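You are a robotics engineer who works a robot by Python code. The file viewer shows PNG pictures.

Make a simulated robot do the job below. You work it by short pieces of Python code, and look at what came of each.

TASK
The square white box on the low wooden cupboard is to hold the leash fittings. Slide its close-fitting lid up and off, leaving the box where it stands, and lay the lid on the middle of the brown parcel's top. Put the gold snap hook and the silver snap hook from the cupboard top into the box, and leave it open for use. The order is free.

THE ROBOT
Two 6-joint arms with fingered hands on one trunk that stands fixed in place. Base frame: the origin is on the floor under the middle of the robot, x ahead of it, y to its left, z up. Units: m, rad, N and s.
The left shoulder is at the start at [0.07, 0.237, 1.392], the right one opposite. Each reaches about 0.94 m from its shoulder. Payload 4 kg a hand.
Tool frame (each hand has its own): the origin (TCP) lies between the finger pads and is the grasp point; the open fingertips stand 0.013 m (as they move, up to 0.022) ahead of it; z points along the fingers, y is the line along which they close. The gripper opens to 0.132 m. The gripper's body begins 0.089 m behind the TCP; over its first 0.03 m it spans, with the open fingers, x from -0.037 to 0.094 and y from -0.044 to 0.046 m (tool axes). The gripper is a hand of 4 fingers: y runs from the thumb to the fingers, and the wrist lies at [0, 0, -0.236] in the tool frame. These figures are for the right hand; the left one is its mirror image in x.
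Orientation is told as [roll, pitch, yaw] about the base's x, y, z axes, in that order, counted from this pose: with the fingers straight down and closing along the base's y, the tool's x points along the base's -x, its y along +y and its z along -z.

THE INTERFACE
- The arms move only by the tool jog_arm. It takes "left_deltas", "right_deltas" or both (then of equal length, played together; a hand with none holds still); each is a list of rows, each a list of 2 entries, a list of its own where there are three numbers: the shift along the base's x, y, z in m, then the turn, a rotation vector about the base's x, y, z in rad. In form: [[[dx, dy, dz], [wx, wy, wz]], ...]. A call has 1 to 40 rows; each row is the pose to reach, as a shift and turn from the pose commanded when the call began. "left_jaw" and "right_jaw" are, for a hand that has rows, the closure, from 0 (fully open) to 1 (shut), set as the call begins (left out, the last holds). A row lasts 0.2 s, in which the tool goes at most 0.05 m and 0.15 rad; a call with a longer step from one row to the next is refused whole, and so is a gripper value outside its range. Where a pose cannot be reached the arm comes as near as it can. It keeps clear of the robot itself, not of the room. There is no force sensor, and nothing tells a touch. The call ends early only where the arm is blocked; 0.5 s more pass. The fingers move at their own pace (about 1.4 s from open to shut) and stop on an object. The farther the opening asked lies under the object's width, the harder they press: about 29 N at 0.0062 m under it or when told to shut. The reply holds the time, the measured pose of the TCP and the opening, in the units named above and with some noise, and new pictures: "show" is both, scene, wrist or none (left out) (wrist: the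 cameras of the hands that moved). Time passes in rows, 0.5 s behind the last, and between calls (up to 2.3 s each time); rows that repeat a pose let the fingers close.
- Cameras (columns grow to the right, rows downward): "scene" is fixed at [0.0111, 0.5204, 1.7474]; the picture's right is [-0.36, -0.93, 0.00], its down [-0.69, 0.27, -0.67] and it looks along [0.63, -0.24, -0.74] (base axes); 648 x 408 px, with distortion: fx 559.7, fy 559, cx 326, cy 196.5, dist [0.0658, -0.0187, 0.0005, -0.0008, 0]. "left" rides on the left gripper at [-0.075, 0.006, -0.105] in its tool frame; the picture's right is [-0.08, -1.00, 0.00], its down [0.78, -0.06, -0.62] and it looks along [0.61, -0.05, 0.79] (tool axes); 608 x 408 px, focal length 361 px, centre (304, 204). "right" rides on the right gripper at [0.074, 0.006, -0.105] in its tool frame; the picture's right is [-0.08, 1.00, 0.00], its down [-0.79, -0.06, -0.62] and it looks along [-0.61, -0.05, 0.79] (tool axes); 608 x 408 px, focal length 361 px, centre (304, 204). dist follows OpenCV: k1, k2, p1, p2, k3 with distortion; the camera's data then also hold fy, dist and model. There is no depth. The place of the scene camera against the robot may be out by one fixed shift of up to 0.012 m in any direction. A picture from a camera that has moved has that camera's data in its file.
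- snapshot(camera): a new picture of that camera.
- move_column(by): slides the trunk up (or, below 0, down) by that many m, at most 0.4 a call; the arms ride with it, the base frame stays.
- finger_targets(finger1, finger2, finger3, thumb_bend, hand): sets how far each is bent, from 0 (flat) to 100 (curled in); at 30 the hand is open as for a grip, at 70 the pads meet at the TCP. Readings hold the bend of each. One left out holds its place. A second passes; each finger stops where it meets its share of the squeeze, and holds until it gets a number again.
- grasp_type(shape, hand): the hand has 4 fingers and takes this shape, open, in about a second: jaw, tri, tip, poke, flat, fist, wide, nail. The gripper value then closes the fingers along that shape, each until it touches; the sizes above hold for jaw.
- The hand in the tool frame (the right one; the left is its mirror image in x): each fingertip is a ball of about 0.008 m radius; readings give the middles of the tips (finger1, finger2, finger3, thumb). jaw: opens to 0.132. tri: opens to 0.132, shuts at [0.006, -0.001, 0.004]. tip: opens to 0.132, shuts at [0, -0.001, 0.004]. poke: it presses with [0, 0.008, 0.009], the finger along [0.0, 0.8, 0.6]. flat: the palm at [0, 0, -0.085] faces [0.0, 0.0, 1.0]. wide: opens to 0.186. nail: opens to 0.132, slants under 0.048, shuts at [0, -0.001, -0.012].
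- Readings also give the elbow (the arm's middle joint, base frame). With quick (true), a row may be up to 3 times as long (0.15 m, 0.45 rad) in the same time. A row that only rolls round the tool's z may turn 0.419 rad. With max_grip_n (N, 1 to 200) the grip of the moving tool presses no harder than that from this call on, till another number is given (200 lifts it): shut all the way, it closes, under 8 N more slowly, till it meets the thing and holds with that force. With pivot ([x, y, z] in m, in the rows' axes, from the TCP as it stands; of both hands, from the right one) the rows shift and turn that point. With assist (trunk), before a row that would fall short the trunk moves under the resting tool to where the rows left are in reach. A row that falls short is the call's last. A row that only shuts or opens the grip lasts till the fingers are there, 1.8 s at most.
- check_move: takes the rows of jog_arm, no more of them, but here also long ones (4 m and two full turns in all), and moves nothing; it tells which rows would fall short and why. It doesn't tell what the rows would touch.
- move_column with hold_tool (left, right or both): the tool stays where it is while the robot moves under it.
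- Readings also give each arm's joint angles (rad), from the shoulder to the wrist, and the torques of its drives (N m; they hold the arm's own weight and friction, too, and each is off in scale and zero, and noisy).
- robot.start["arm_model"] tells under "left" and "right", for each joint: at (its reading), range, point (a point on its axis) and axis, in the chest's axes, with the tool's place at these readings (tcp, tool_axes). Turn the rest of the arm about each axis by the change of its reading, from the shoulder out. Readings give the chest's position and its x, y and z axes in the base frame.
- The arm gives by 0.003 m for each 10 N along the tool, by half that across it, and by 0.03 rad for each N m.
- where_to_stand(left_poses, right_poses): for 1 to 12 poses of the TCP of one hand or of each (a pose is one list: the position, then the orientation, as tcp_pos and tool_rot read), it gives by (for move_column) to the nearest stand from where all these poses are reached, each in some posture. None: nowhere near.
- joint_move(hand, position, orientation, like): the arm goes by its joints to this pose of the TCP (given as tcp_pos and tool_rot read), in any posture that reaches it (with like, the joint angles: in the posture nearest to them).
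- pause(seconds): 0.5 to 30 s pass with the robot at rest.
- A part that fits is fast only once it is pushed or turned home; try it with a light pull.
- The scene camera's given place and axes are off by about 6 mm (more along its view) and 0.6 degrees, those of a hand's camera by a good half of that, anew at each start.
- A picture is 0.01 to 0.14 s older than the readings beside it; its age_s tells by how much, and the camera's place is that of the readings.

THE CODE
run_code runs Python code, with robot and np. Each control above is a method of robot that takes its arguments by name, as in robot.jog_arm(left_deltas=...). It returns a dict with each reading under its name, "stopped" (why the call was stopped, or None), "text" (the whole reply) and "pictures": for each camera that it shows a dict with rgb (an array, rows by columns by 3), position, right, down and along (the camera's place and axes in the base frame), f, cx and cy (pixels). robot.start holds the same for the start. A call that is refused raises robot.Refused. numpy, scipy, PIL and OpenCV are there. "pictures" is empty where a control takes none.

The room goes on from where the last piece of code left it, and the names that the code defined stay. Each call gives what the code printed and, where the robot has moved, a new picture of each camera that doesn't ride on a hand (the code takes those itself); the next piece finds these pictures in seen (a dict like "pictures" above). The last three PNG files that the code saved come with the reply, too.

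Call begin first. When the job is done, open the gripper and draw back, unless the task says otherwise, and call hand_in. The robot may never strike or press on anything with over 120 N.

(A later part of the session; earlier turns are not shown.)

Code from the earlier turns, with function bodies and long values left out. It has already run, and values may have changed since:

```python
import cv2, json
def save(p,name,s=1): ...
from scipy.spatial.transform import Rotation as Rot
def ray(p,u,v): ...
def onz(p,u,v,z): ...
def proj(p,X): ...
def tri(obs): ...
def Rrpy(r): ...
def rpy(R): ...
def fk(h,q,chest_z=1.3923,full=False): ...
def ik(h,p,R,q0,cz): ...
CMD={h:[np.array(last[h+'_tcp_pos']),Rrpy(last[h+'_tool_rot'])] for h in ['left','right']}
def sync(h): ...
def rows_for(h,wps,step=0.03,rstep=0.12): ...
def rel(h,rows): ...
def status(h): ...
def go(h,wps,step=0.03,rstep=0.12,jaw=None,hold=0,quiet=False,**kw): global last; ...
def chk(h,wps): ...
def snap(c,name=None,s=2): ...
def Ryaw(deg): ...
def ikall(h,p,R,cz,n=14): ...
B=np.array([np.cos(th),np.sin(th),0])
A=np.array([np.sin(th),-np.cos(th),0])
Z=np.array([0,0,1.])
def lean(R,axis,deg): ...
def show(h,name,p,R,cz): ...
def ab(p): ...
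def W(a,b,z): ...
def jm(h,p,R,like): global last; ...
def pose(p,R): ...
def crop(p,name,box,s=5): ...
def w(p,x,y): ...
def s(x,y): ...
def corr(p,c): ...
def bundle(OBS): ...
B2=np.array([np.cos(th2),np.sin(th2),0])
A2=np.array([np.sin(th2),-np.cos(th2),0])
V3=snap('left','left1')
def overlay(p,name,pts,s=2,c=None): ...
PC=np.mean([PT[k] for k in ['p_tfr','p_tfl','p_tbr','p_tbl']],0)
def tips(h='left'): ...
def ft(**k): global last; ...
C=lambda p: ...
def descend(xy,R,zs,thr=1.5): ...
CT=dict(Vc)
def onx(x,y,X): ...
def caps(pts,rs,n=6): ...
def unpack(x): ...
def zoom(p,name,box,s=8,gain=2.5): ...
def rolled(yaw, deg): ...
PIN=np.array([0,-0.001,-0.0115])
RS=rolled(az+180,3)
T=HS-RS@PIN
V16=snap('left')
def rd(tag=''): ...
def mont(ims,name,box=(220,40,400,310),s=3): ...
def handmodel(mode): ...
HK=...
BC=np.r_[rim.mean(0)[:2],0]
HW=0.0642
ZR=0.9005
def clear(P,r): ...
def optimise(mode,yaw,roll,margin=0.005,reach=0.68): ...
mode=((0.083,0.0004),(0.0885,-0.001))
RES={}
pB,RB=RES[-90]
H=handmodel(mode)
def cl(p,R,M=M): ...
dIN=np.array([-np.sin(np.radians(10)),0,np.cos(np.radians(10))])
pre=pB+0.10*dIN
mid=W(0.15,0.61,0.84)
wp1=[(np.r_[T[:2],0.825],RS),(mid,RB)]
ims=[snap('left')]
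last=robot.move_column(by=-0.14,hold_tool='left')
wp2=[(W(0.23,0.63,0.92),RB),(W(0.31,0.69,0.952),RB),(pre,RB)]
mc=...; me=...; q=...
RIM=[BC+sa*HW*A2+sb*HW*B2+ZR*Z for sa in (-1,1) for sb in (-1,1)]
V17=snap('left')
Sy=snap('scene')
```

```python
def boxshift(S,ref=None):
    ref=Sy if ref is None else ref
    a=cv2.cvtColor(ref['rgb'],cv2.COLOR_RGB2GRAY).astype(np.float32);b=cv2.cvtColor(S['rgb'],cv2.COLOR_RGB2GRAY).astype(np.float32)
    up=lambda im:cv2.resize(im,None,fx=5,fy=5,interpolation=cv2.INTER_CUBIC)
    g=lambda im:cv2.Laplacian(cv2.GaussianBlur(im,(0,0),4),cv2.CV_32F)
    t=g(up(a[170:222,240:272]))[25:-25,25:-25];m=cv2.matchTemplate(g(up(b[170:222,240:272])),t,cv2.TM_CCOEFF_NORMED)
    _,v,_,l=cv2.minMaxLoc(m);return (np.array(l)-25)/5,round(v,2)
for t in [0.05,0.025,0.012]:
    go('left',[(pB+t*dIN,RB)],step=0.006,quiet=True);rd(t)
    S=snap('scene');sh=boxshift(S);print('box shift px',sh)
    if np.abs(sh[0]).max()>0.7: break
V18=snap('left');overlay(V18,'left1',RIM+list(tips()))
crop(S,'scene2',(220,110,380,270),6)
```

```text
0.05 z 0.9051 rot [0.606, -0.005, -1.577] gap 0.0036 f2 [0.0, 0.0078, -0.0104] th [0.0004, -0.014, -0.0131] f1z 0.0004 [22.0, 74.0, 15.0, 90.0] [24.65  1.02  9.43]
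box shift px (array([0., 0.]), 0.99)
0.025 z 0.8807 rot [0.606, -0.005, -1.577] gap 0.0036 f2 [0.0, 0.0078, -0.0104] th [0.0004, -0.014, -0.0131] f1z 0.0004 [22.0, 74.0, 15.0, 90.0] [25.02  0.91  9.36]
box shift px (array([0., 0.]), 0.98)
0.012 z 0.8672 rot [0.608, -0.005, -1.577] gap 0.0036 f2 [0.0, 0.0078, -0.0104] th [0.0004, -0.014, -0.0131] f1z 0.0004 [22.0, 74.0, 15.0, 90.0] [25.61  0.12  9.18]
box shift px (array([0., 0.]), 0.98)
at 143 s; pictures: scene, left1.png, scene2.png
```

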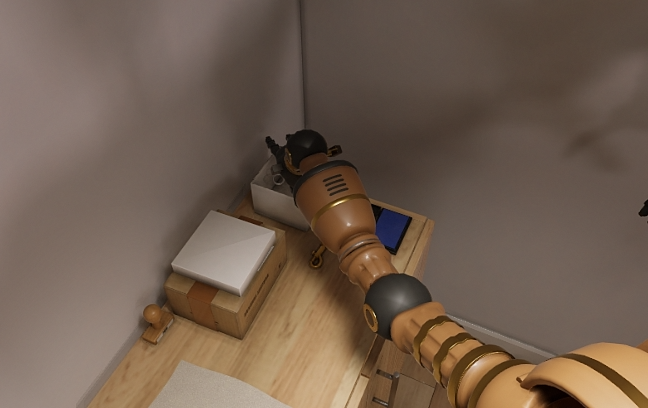

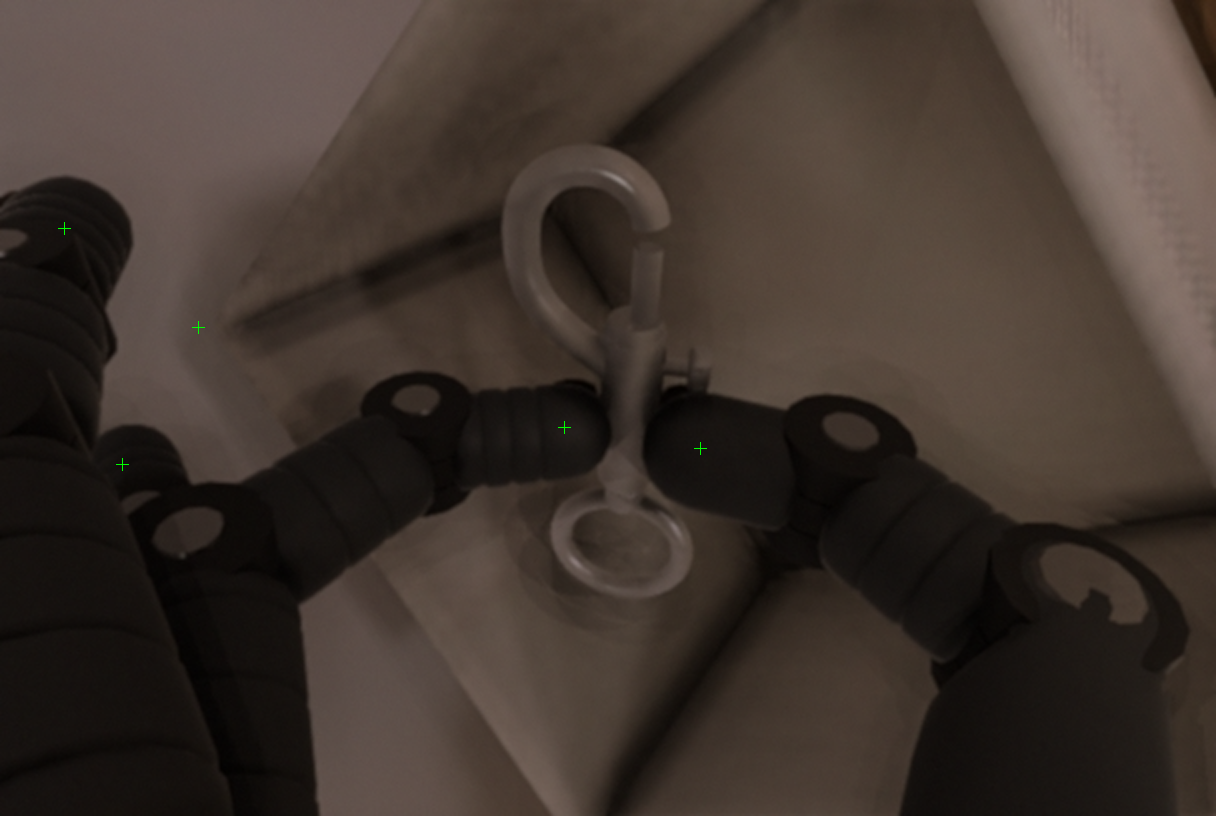

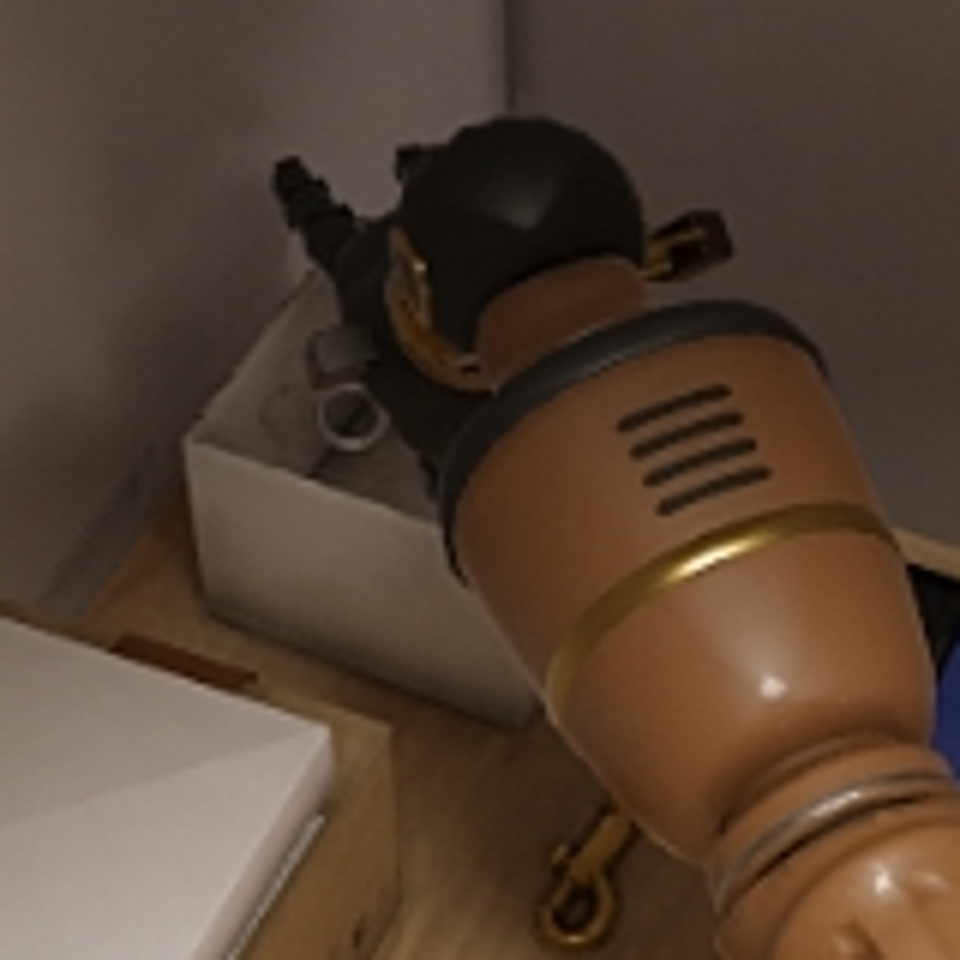

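```python
for t in [0.004,-0.001]:
    go('left',[(pB+t*dIN,RB)],step=0.004,quiet=True);rd(t)
    S=snap('scene');sh=boxshift(S);print('box shift px',sh)
    if np.abs(sh[0]).max()>0.5: break
snap('left','left1')
go('left',[(None,None)],jaw=0.85,hold=4,quiet=True);rd('open')
print(boxshift(snap('scene')))
V18=snap('left','left2')
```

```text
0.004 z 0.858 rot [0.606, -0.005, -1.577] gap 0.0037 f2 [0.0, 0.0078, -0.0104] th [0.0004, -0.014, -0.0131] f1z 0.0004 [22.0, 74.0, 15.0, 90.0] [24.94  0.97  9.55]
box shift px (array([0., 0.]), 0.97)
-0.001 z 0.8533 rot [0.606, -0.005, -1.577] gap 0.0034 f2 [0.0, 0.0078, -0.0104] th [0.0004, -0.014, -0.0131] f1z 0.0004 [22.0, 74.0, 15.0, 90.0] [25.72  0.07  9.61]
box shift px (array([0., 0.]), 0.97)
open z 0.8537 rot [0.606, -0.005, -1.577] gap 0.0197 f2 [-0.0004, 0.0182, -0.0106] th [-0.0005, -0.0206, -0.0121] f1z -0.0097 [2.0, 70.0, 1.0, 53.0] [25.2   0.54  9.15]
(array([0., 0.]), 0.98)
at 147 s; pictures: scene, left1.png, left2.png
```

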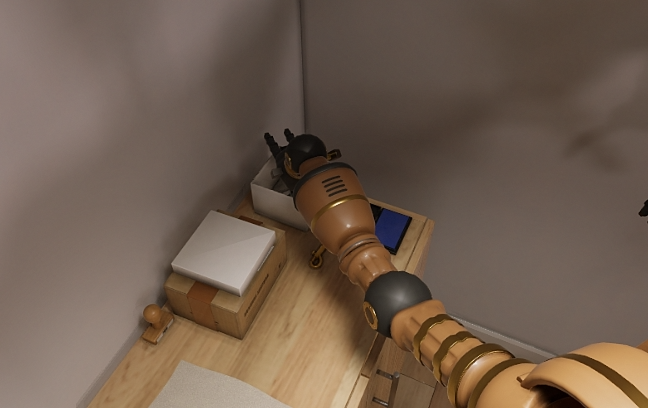

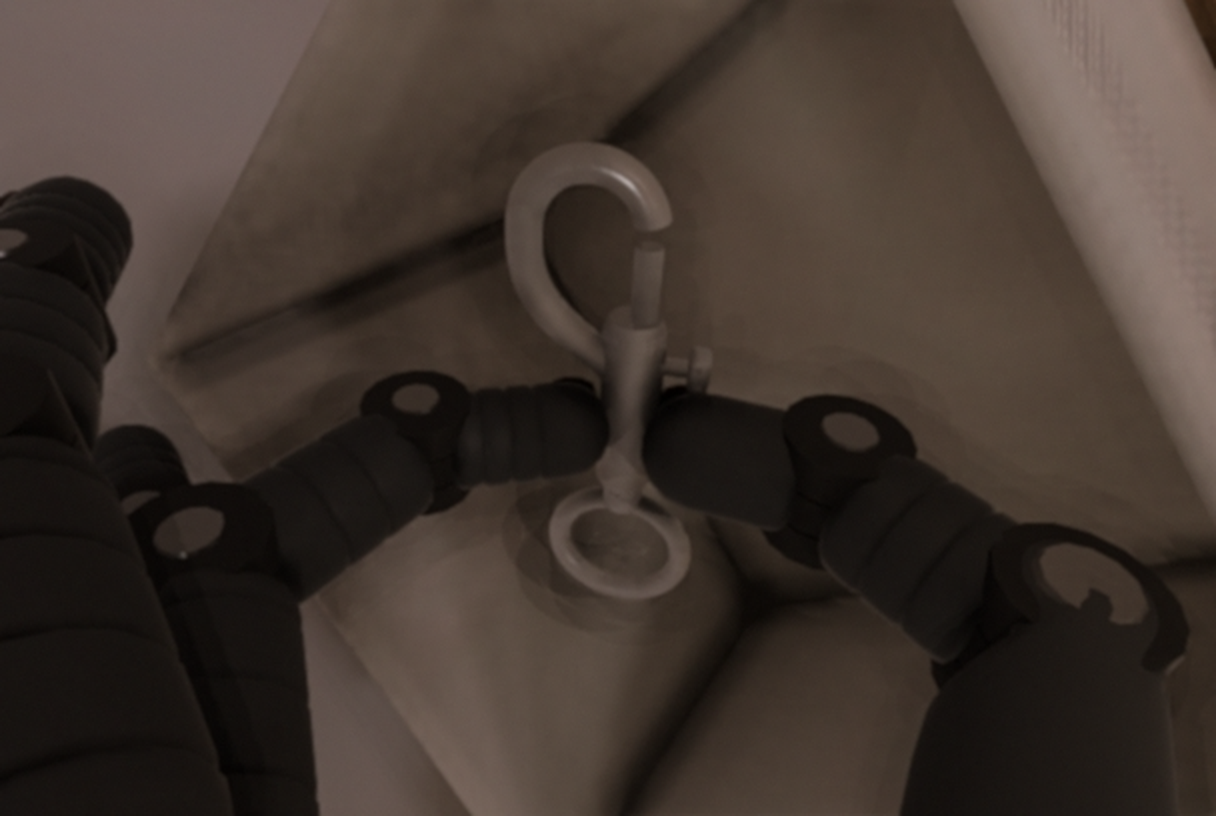

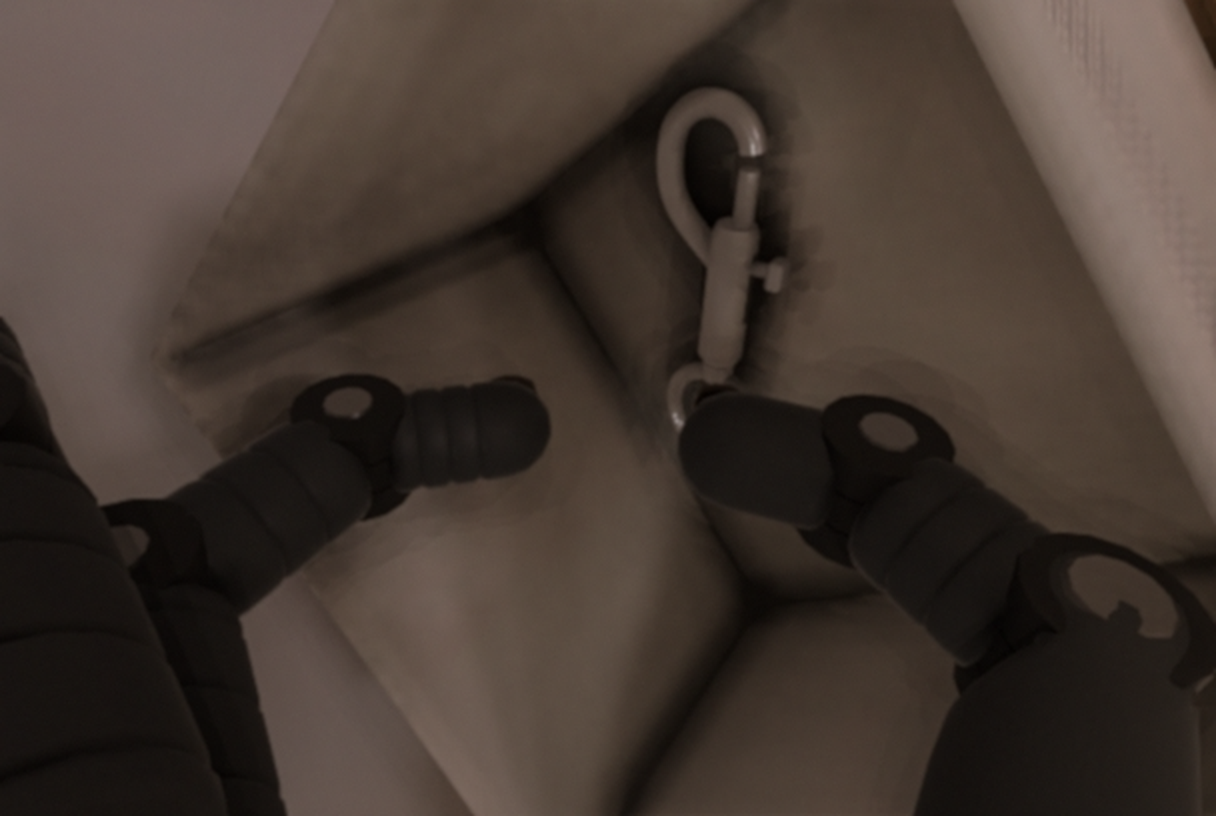

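```python
go('left',[(pB+0.11*dIN,RB)],step=0.008,max_grip_n=200);print(boxshift(snap('scene')))
go('left',[(W(0.30,0.68,0.97),RB)],step=0.02)
thp=np.radians(47.2);BP=np.array([np.cos(thp),np.sin(thp),0]);AP=np.array([np.sin(thp),-np.cos(thp),0])
def clear2(P,r):
    def bx(c,a,b,ha,hb,top):
        d=P-c;return np.sqrt(np.maximum(np.abs(d@a)-ha,0)**2+np.maximum(np.abs(d@b)-hb,0)**2+np.maximum(P[:,2]-top,0)**2)-r
    return np.array([bx(BC,A2,B2,HW,HW,ZR).min(),bx(PC,AP,BP,0.1,0.0745,0.902).min(),bx(PC,AP,BP,0.072,0.071,0.93).min(),bx(W(0.37,0.615,0),A2,B2,0.056,0.07,0.815).min()]).round(4)
Hs=handmodel(((0.085,0),(0.085,0)))
palm=np.array([[x,y,z,0] for x in np.linspace(-0.037,0.037,9) for y in np.linspace(-0.044,0.046,9) for z in [-0.089,-0.1,-0.119]])
g1=onz(C(V3),570/2,444/2,0.8045);g2=onz(C(V3),497/2,434/2,0.8045);print(ab(g1),ab(g2),np.degrees(np.arctan2(*(g2-g1)[[1,0]])))
GC=(g1+g2)/2;GC[2]=0
for yaw in [128,133,138,-47,-42]:
  for pit in [0,3,-3]:
    R=rolled(yaw,3)@Rot.from_rotvec([0,np.radians(pit),0]).as_matrix();p=GC-R@PIN;p[2]=0.796
    print(yaw,pit,'top toward a',round(-R[:,2]@A,2),clear2(p+Hs[:,:3]@R.T,Hs[:,3]),'boxy palm',clear2(p+palm[:,:3]@R.T,0))
```

```text
left pos [0.8386, 0.2868, 0.9634] rot [0.608, -0.005, -1.577] gap 0.0197 err [0.0011 0.0004 0.0011] q [0.96, 0.094, 0.0, 1.04, 0.098, -1.395, -0.051] chest 1.2225 t 150.0
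(array([0., 0.]), 0.99)
left pos [0.7019, 0.2448, 0.9706] rot [0.608, -0.005, -1.577] gap 0.0197 err [-0.      0.0004  0.0006] q [0.613, 0.03, 0.0, 1.737, 0.037, -1.74, 0.005] chest 1.2226 t 152.1
[0.2737 0.6853 0.8045] [0.2406 0.6866 0.8045] 130.70974637250256
128 0 top toward a 0.0 [0.0071 0.0153 0.029  0.0322] boxy palm [0.0071 0.0134 0.0416 0.0721]
128 3 top toward a -0.05 [0.0096 0.0108 0.0284 0.0324] boxy palm [0.0067 0.0088 0.0361 0.0749]
128 -3 top toward a 0.06 [0.0054 0.0196 0.0296 0.0318] boxy palm [0.0069 0.0175 0.0457 0.0692]
133 0 top toward a 0.0 [0.0072 0.0137 0.0358 0.0251] boxy palm [0.0037 0.01   0.0375 0.0722]
133 3 top toward a -0.05 [0.0106 0.0097 0.0335 0.0248] boxy palm [0.0064 0.0062 0.032  0.0751]
133 -3 top toward a 0.05 [0.0044 0.0176 0.0359 0.0248] boxy palm [0.0039 0.014  0.0418 0.0694]
138 0 top toward a -0.0 [0.0082 0.0129 0.037  0.017 ] boxy palm [0.0052 0.0092 0.0341 0.0725]
138 3 top toward a -0.06 [0.0122 0.0097 0.0318 0.017 ] boxy palm [0.0093 0.0082 0.0289 0.0753]
138 -3 top toward a 0.05 [0.0045 0.0162 0.0418 0.0169] boxy palm [0.0006 0.012  0.0385 0.0697]
-47 0 top toward a 0.0 [0.004  0.0124 0.0406 0.0443] boxy palm [0.0084 0.0127 0.0387 0.0702]
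-47 3 top toward a 0.05 [0.0014 0.0149 0.0431 0.0437] boxy palm [0.0083 0.016  0.0427 0.0672]
-47 -3 top toward a -0.05 [0.004  0.0096 0.0378 0.0447] boxy palm [0.0098 0.0102 0.0338 0.0731]
-42 0 top toward a 0.0 [0.0085 0.0078 0.0358 0.0408] boxy palm [0.0071 0.0135 0.0364 0.0692]
-42 3 top toward a 0.06 [0.0055 0.0084 0.0364 0.04  ] boxy palm [0.0049 0.0154 0.0401 0.0664]
-42 -3 top toward a -0.05 [0.0112 0.0052 0.0334 0.0414] boxy palm [0.0105 0.0127 0.0323 0.0719]
at 152 s; pictures: scene
```

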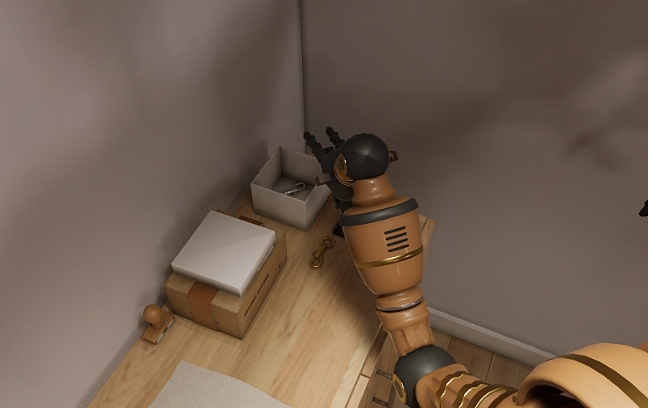

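```python
last=robot.move_column(by=0.05,hold_tool='left');sync('right');cz=last['chest position'][2]
RG=rolled(131,3)@Rot.from_rotvec([0,np.radians(1.5),0]).as_matrix()
TG=GC-RG@PIN
Y=np.array([0,1.,0])
wp3=[(W(0.27,0.66,0.96),lean(Ryaw(-160),Y,-20)),(W(0.257,0.66,0.94),lean(Ryaw(131),Y,-14)),(np.r_[TG[:2],0.87]-0.008*B,RG),(np.r_[TG[:2],0.85],RG)]
def simpath(wps,cz,M=Hs,step=0.01):
    q=np.array(last['left_joint angles']);mc=np.ones(4);me=0;qs=[]
    for p,R in rows_for('left',wps,step,0.1):
        q,e=ik('left',p,R,q,cz);mc=np.minimum(mc,clear2(p+M[:,:3]@R.T,M[:,3]));me=max(me,e);qs.append(q)
    qs=np.array(qs);print('clear',mc,'ikerr',round(me,5),'qmin',qs.min(0).round(2),'qmax',qs.max(0).round(2));return mc.min(),me
mc,me=simpath(wp3,cz)
assert mc>0.01 and me<1e-3
go('left',wp3,step=0.015,rstep=0.12,jaw=0.83)
V19=snap('left');overlay(V19,'left1',RIM+list(tips())+[g1,g2])
Sz=snap('scene');crop(Sz,'scene2',(220,110,380,270),6)
```

```text
clear [0.024  0.034  0.0391 0.0456] ikerr 0.0 qmin [ 0.53  0.03  0.    1.02  0.04 -1.93 -2.46] qmax [ 0.78  0.1   0.    1.7   0.13 -1.64 -0.09]
left pos [0.6773, 0.2803, 0.8502] rot [0.051, 0.021, 2.296] gap 0.0209 err [0.0013 0.0018 0.0002] q [0.778, 0.096, 0.0, 1.019, 0.12, -1.827, -2.457] chest 1.2727 t 159.9
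at 160 s; pictures: scene, left1.png, scene2.png
```

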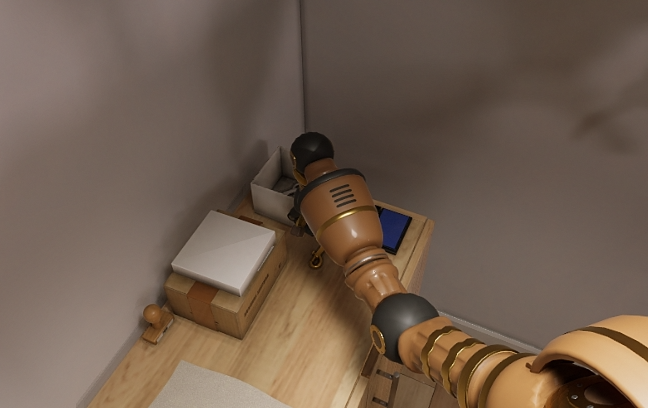

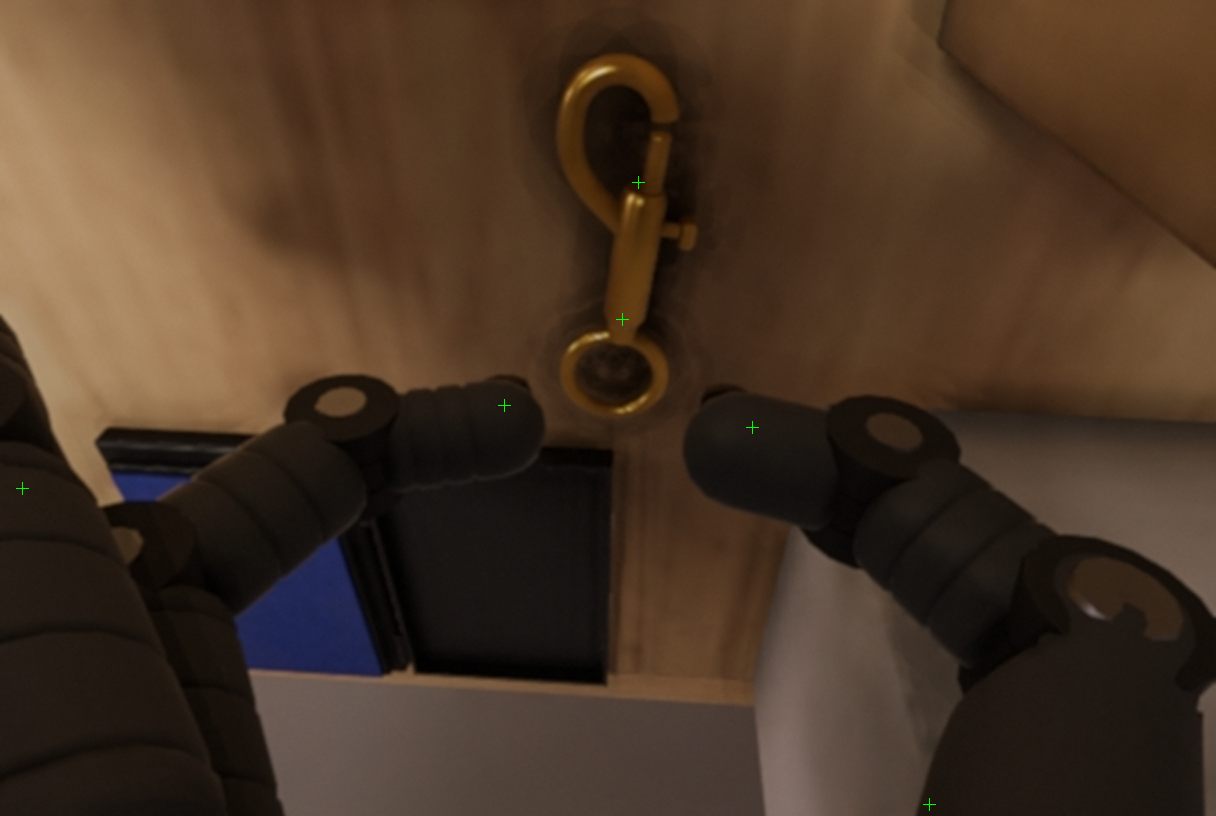

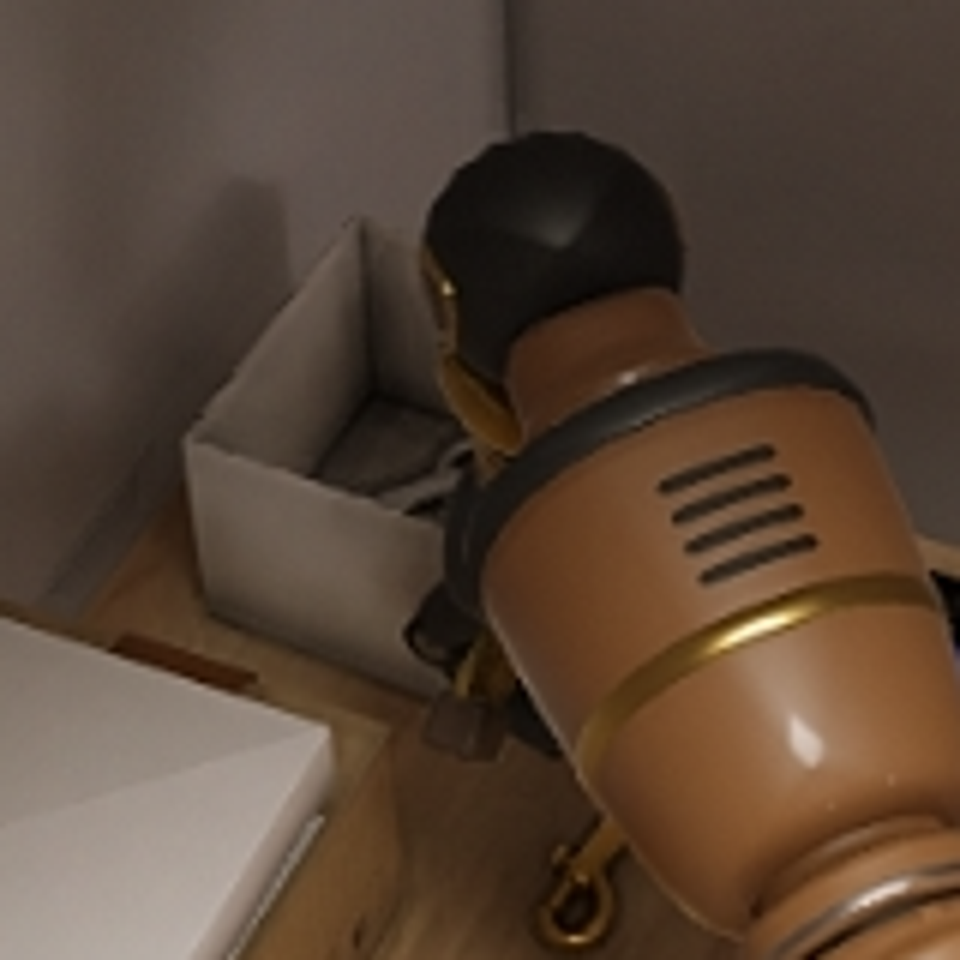

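```python
def camat(p,R):
    c=dict(CT);c['position']=p+R@CT['position']
    for k in ['right','down','along']: c[k]=R@CT[k]
    return c
pm=np.array(last['left_tcp_pos']);Rm=Rrpy(last['left_tool_rot'])
for cam in [camat(pm,Rm),camat(*CMD['left']),C(V19)]:
    h1=onz(cam,625/2,328/2,0.8055);h2=onz(cam,645/2,196/2,0.8055);print(ab(h1),ab(h2),ab((h1+h2)/2),np.degrees(np.arctan2(*(h2-h1)[[1,0]])))
cam=camat(*CMD['left']);h1=onz(cam,625/2,328/2,0.8055);h2=onz(cam,645/2,196/2,0.8055)
GC=(h1+h2)/2;GC[2]=0
RG=rolled(130,3)@Rot.from_rotvec([0,np.radians(1.5),0]).as_matrix();TG=GC-RG@PIN
simpath([(np.r_[TG[:2],0.795],RG)],cz)
go('left',[(np.r_[TG[:2],0.812],RG)],step=0.008,hold=1);rd()
V20=snap('left','left1');print(boxshift(snap('scene')))
mont([V16,V20],'left2',s=3)
```

```text
[0.2724 0.6878 0.8055] [0.2401 0.6898 0.8055] [0.2562 0.6888 0.8055] 129.4859704398859
[0.273  0.6854 0.8055] [0.2407 0.6876 0.8055] [0.2569 0.6865 0.8055] 129.02317600211632
[0.2756 0.6862 0.8055] [0.243  0.6882 0.8055] [0.2593 0.6872 0.8055] 129.39709204175037
clear [0.0082 0.0118 0.0309 0.0295] ikerr 0.0 qmin [ 0.76  0.09  0.    0.88  0.12 -1.8  -2.5 ] qmax [ 0.77  0.1   0.    1.    0.12 -1.67 -2.47]
left pos [0.6756, 0.2788, 0.813] rot [0.052, 0.02, 2.277] gap 0.0209 err [-0.0006 -0.0003  0.001 ] q [0.768, 0.093, 0.0, 0.929, 0.115, -1.726, -2.485] chest 1.2727 t 161.2
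 z 0.813 rot [0.052, 0.02, 2.277] gap 0.0209 f2 [-0.0002, 0.0191, -0.0108] th [0.0004, -0.0209, -0.0116] f1z -0.0097 [2.0, 69.0, 1.0, 53.0] [22.05  1.35  8.59]
(array([0., 0.]), 0.97)
at 161 s; pictures: scene, left1.png, left2.png
```

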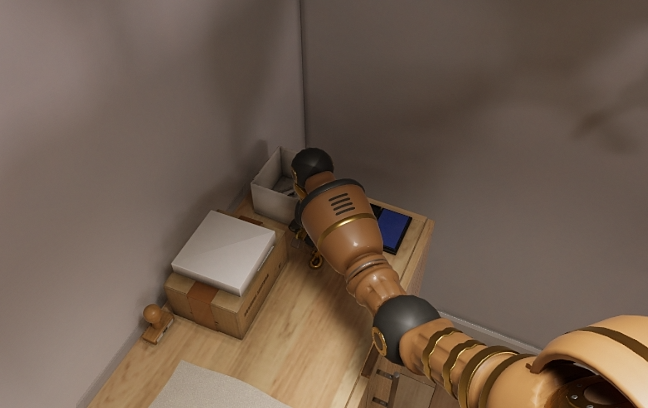

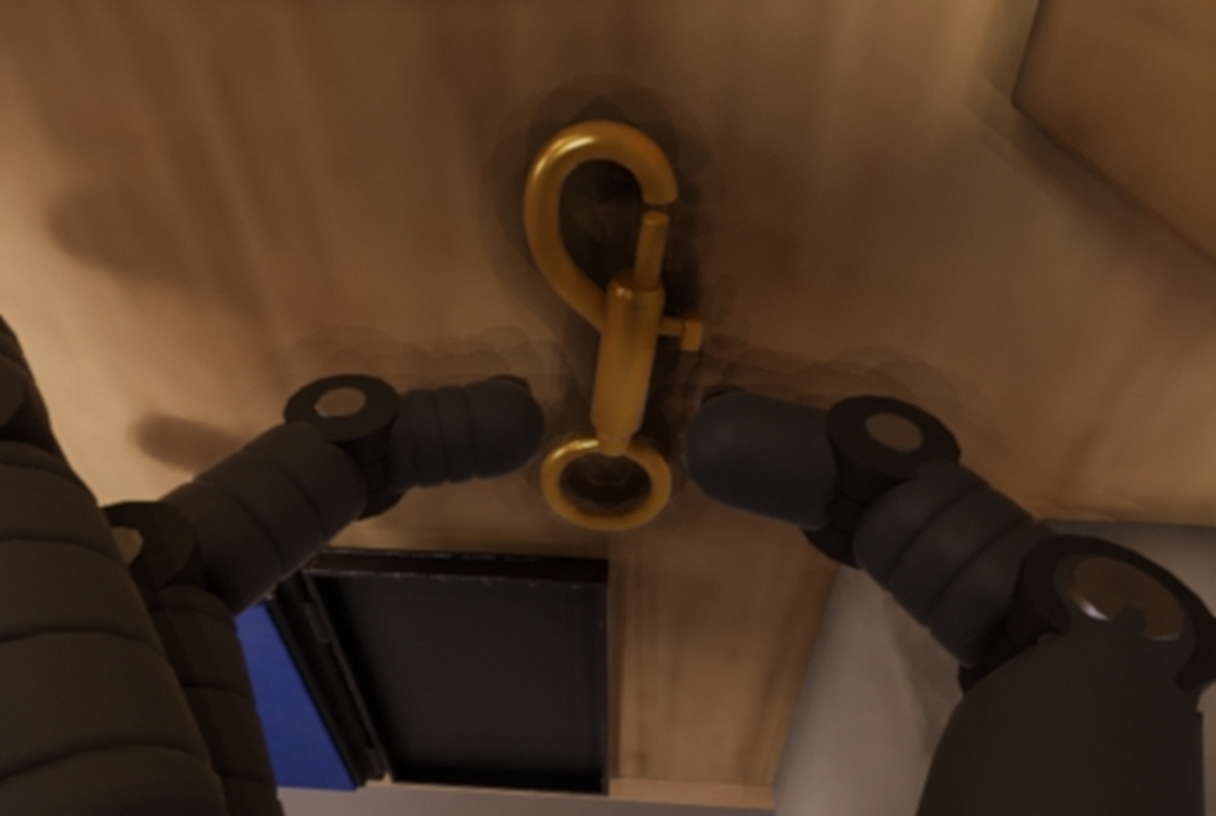

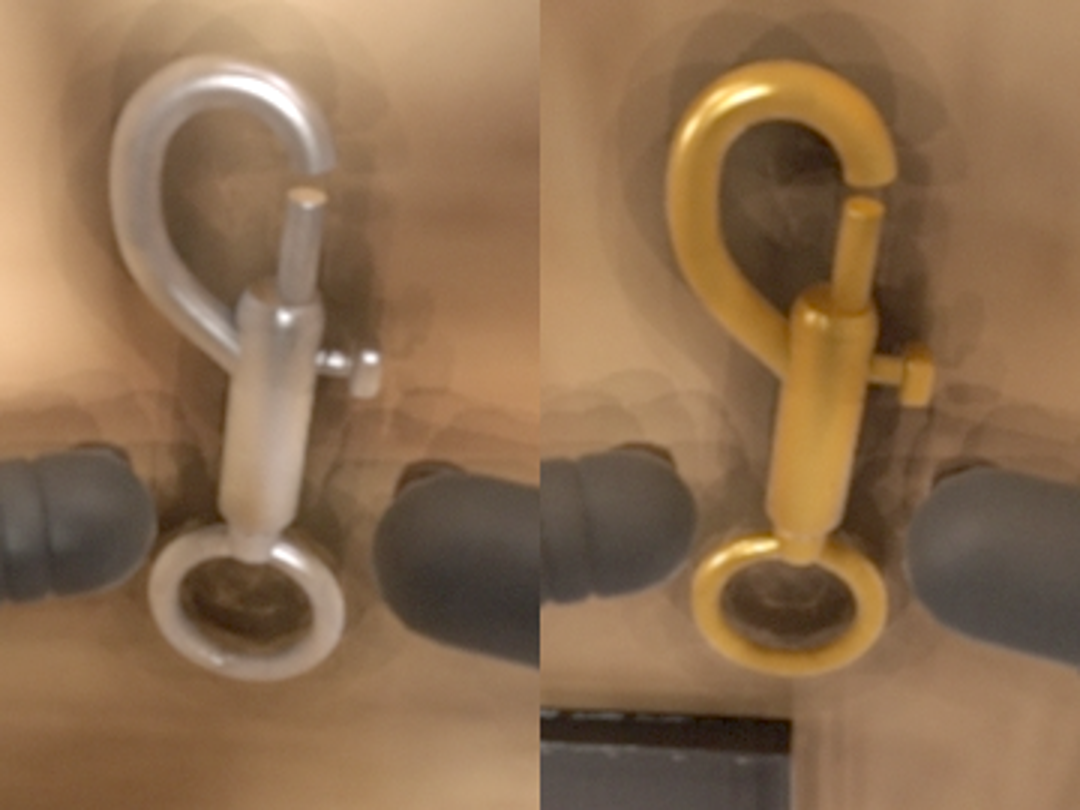

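```python
TG=TG+0.0007*B
go('left',[(np.r_[TG[:2],0.80],RG),(np.r_[TG[:2],0.7925],RG)],step=0.004,quiet=True);rd('down')
go('left',[(None,None)],jaw=1.0,hold=3,max_grip_n=5,quiet=True);rd('shut')
ims=[snap('left')];print(boxshift(snap('scene')))
for z in [0.797,0.801,0.806]:
    go('left',[(np.r_[TG[:2],z],RG)],step=0.005,quiet=True);rd(z);ims.append(snap('left'))
mont(ims,'left1',s=2);print(last['left_fingertips'])
```

```text
down z 0.7954 rot [0.045, 0.025, 2.278] gap 0.0217 f2 [-0.0002, 0.0191, -0.0108] th [0.0006, -0.0198, -0.0126] f1z -0.0097 [2.0, 69.0, 1.0, 52.0] [17.79 -0.88  6.42]
shut z 0.7966 rot [0.047, 0.021, 2.278] gap 0.0067 f2 [-0.0001, 0.0079, -0.0107] th [0.0006, -0.0145, -0.0142] f1z -0.0085 [4.0, 74.0, 4.0, 91.0] [18.82  0.11  6.11]
(array([0., 0.]), 0.98)
0.797 z 0.7991 rot [0.055, 0.02, 2.277] gap 0.0047 f2 [-0.0001, 0.0079, -0.0107] th [0.0, -0.015, -0.0125] f1z -0.002 [11.0, 74.0, 14.0, 90.0] [21.85  1.67  7.67]
0.801 z 0.8022 rot [0.057, 0.02, 2.277] gap 0.0038 f2 [-0.0004, 0.008, -0.01] th [0.0, -0.0141, -0.0131] f1z -0.0007 [15.0, 74.0, 19.0, 90.0] [21.26  0.61  8.28]
0.806 z 0.8069 rot [0.053, 0.021, 2.277] gap 0.0038 f2 [-0.0004, 0.008, -0.01] th [0.0, -0.0141, -0.0131] f1z -0.0008 [16.0, 74.0, 22.0, 90.0] [23.07  0.46  8.31]
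[[-0.0235, 0.0859, -0.0008], [-0.0004, 0.008, -0.01], [0.0234, 0.0824, 0.0004], [0.0, -0.0141, -0.0131]]
at 166 s; pictures: scene, left1.png
```

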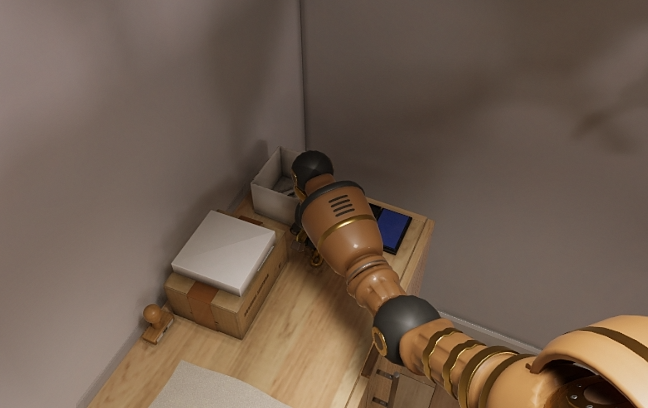

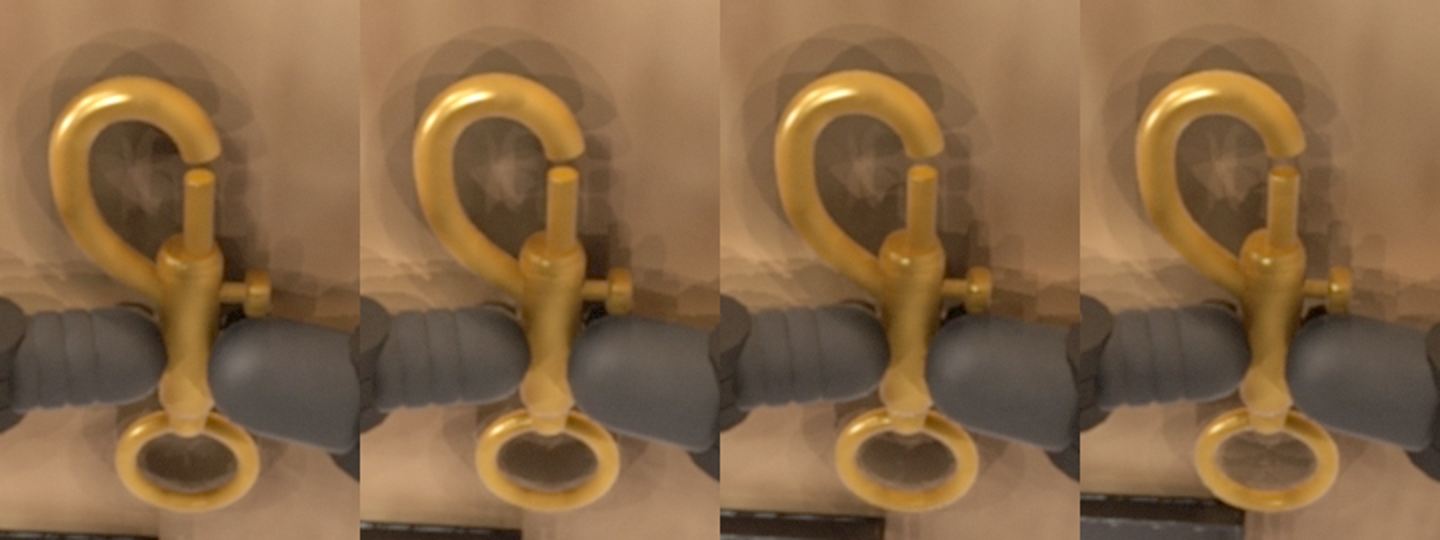

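```python
mode2=((0.085,-0.0008),(0.082,0.0004));M2=np.r_[handmodel(mode2),HK]
wp4=[(np.r_[TG[:2],0.83],RG),(W(0.19,0.615,0.835),lean(Ryaw(135),Y,-8)),(W(0.17,0.61,0.845),lean(Ryaw(-160),Y,-18)),(W(0.17,0.61,0.85),RB)]
mc,me=simpath(wp4,cz,M2)
print('min height',min((p+M2[:,:3]@R.T)[:,2].__sub__(M2[:,3]).min() for p,R in rows_for('left',wp4,0.01,0.1)[3:]))
assert mc>0.007 and me<1e-3
go('left',wp4[:2],step=0.007,rstep=0.06);rd();ims=[snap('left')]
go('left',wp4[2:],step=0.007,rstep=0.07);rd();ims.append(snap('left'))
mont(ims,'left1',s=3);print(boxshift(snap('scene')),last['left_fingertips'])
```

```text
clear [0.0118 0.014  0.0302 0.0094] ikerr 0.0 qmin [ 0.02  0.09  0.    0.93  0.12 -1.87 -2.49] qmax [ 0.77  0.26  0.    2.01  0.29 -1.41  0.09]
min height 0.81616390816265
left pos [0.5814, 0.2805, 0.8358] rot [-0.095, 0.09, 2.36] gap 0.0038 err [0.002  0.     0.0008] q [0.368, 0.12, 0.0, 1.649, 0.119, -1.885, -2.342] chest 1.2729 t 170.0
 z 0.8358 rot [-0.095, 0.09, 2.36] gap 0.0038 f2 [-0.0004, 0.008, -0.01] th [0.0, -0.0141, -0.0131] f1z -0.0008 [16.0, 74.0, 22.0, 90.0] [16.14  1.94  8.39]
left pos [0.5626, 0.2919, 0.8508] rot [0.605, -0.007, -1.576] gap 0.0036 err [0.0005 0.0002 0.0008] q [0.019, 0.241, 0.0, 2.014, 0.211, -1.415, 0.101] chest 1.2729 t 177.4
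 z 0.8508 rot [0.605, -0.007, -1.576] gap 0.0036 f2 [-0.0004, 0.008, -0.01] th [0.0, -0.0141, -0.0131] f1z -0.0008 [16.0, 74.0, 22.0, 90.0] [10.4   3.61  8.55]
(array([0., 0.]), 0.96) [[-0.0235, 0.0859, -0.0008], [-0.0004, 0.008, -0.01], [0.0234, 0.0824, 0.0004], [0.0, -0.0141, -0.0131]]
at 177 s; pictures: scene, left1.png
```

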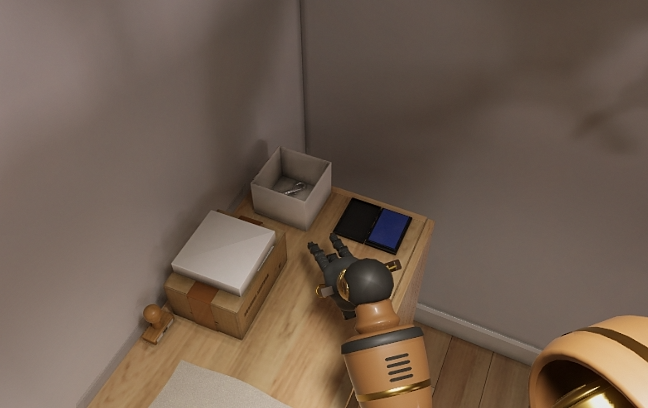

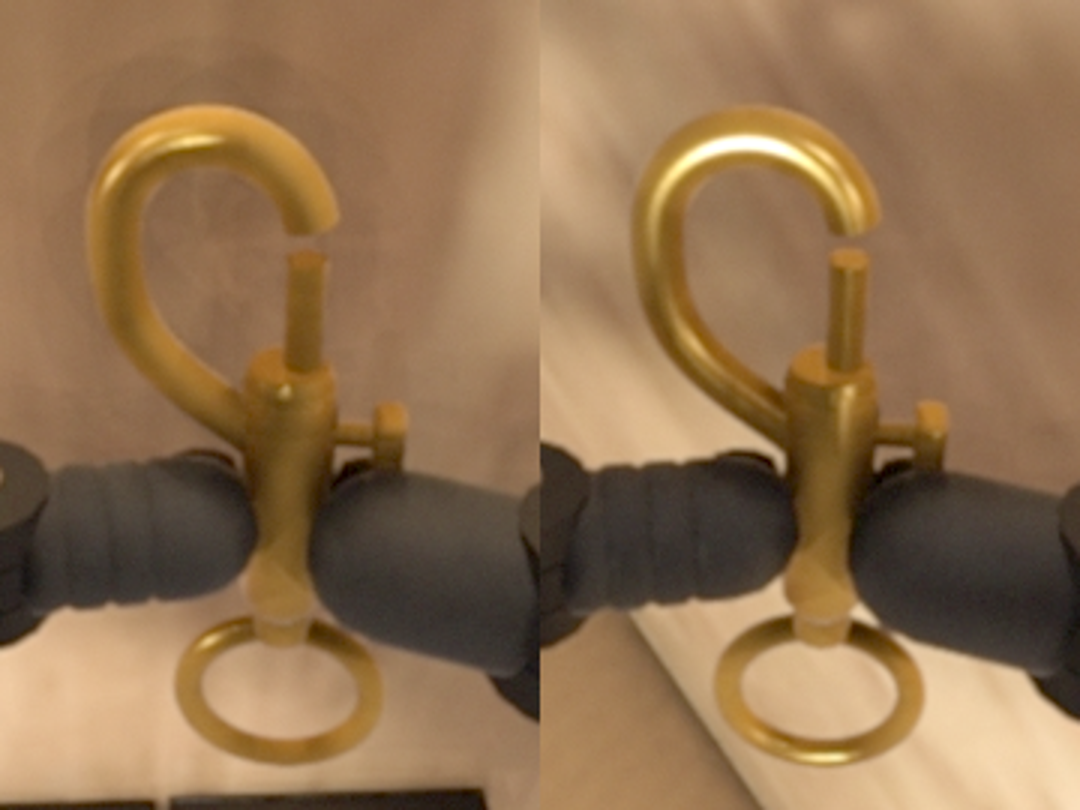

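```python
last=robot.move_column(by=-0.05,hold_tool='left');sync('right');cz=last['chest position'][2];rd()
print('final clearance',cl(pB,RB,M2))
mc,me=simpath(wp2,cz,M2);assert mc>0.015 and me<1e-3
go('left',wp2,step=0.012);rd()
assert last['left_finger_gap']>0.002
for t in [0.05,0.025,0.012,0.004,-0.001]:
    go('left',[(pB+t*dIN,RB)],step=0.005,quiet=True);rd(t)
    S=snap('scene');sh=boxshift(S);print('box shift px',sh)
    if np.abs(sh[0]).max()>0.5: break
snap('left','left1');
```

```text
z 0.8511 rot [0.606, -0.005, -1.578] gap 0.0036 f2 [-0.0004, 0.008, -0.01] th [0.0, -0.0141, -0.0131] f1z -0.0008 [16.0, 74.0, 22.0, 90.0] [10.84  3.31  7.67]
final clearance 0.003513897056430843
clear [0.0319 0.0494 0.0536 0.1075] ikerr 0.0 qmin [ 0.1   0.02  0.    1.02  0.03 -1.73 -0.05] qmax [ 0.95  0.25  0.    2.09  0.22 -1.36  0.12]
left pos [0.84, 0.2866, 0.9536] rot [0.605, -0.005, -1.578] gap 0.0036 err [0.0008 0.0002 0.0011] q [0.955, 0.094, 0.0, 1.019, 0.098, -1.37, -0.054] chest 1.2239 t 185.0
 z 0.9536 rot [0.605, -0.005, -1.578] gap 0.0036 f2 [-0.0004, 0.008, -0.01] th [0.0, -0.0141, -0.0131] f1z -0.0008 [16.0, 74.0, 22.0, 90.0] [24.9   1.02  9.03]
0.05 z 0.9041 rot [0.605, -0.005, -1.578] gap 0.0036 f2 [-0.0004, 0.008, -0.01] th [0.0, -0.0141, -0.0131] f1z -0.0008 [16.0, 74.0, 22.0, 90.0] [25.23  0.11  8.99]
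box shift px (array([0., 0.]), 0.98)
0.025 z 0.8794 rot [0.605, -0.005, -1.578] gap 0.0036 f2 [-0.0004, 0.008, -0.01] th [0.0, -0.0141, -0.0131] f1z -0.0008 [16.0, 74.0, 22.0, 90.0] [25.65  0.89  9.28]
box shift px (array([0., 0.]), 0.98)
0.012 z 0.8665 rot [0.605, -0.005, -1.578] gap 0.0036 f2 [-0.0004, 0.008, -0.01] th [0.0, -0.0141, -0.0131] f1z -0.0008 [16.0, 74.0, 22.0, 90.0] [25.58  0.04  9.04]
box shift px (array([0., 0.]), 0.97)
0.004 z 0.8595 rot [0.605, -0.005, -1.578] gap 0.0036 f2 [-0.0004, 0.008, -0.01] th [0.0, -0.0141, -0.0131] f1z -0.0008 [16.0, 74.0, 22.0, 90.0] [24.78  0.89  9.3 ]
box shift px (array([0., 0.]), 0.97)
-0.001 z 0.8536 rot [0.605, -0.005, -1.578] gap 0.0036 f2 [-0.0004, 0.008, -0.01] th [0.0, -0.0141, -0.0131] f1z -0.0008 [16.0, 74.0, 22.0, 90.0] [24.89  0.71  9.3 ]
box shift px (array([0., 0.]), 0.97)
at 191 s; pictures: scene, left1.png
```

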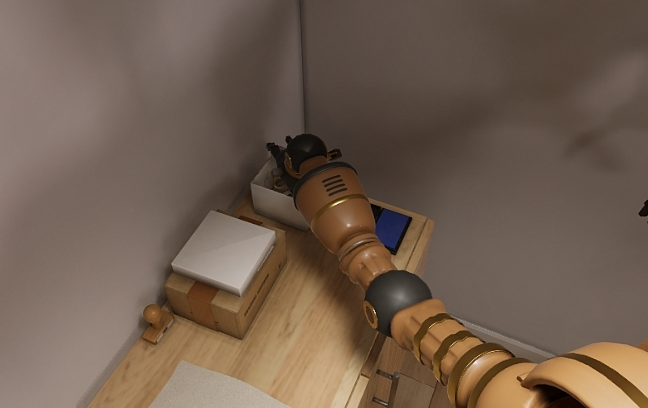

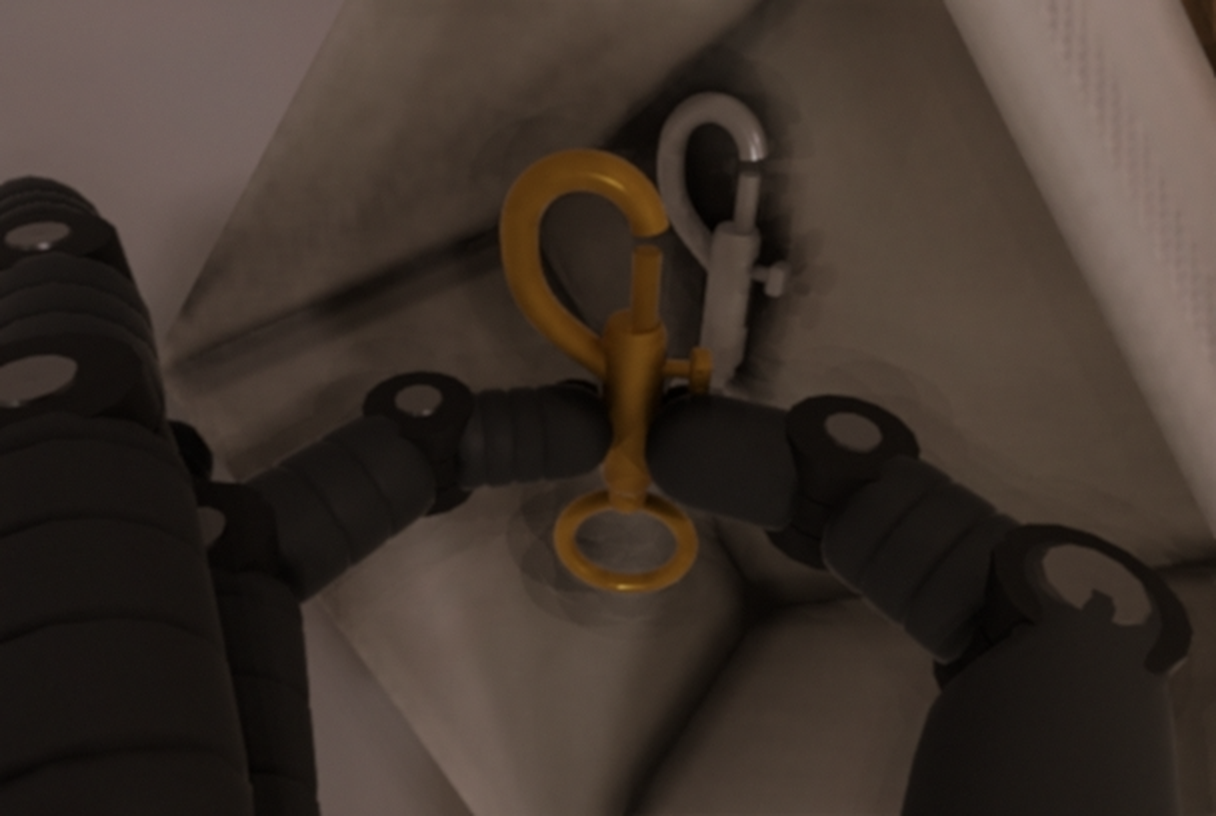

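```python
go('left',[(None,None)],jaw=0.85,hold=4,quiet=True);rd('open')
snap('left','left1');print(boxshift(snap('scene')))
go('left',[(pB+0.11*dIN,RB)],step=0.008,max_grip_n=200);print(boxshift(snap('scene')))
snap('left','left2');
```

```text
open z 0.8536 rot [0.605, -0.005, -1.578] gap 0.0194 f2 [0.0, 0.0182, -0.0103] th [0.0005, -0.0203, -0.0128] f1z -0.0119 [1.0, 70.0, 2.0, 53.0] [24.99  0.25  8.96]
(array([0., 0.]), 0.98)
left pos [0.8373, 0.2869, 0.9634] rot [0.606, -0.005, -1.578] gap 0.0194 err [-0.0002  0.0005  0.0011] q [0.958, 0.093, 0.0, 1.042, 0.098, -1.395, -0.052] chest 1.2239 t 196.2
(array([0., 0.]), 0.99)
at 196 s; pictures: scene, left1.png, left2.png
```

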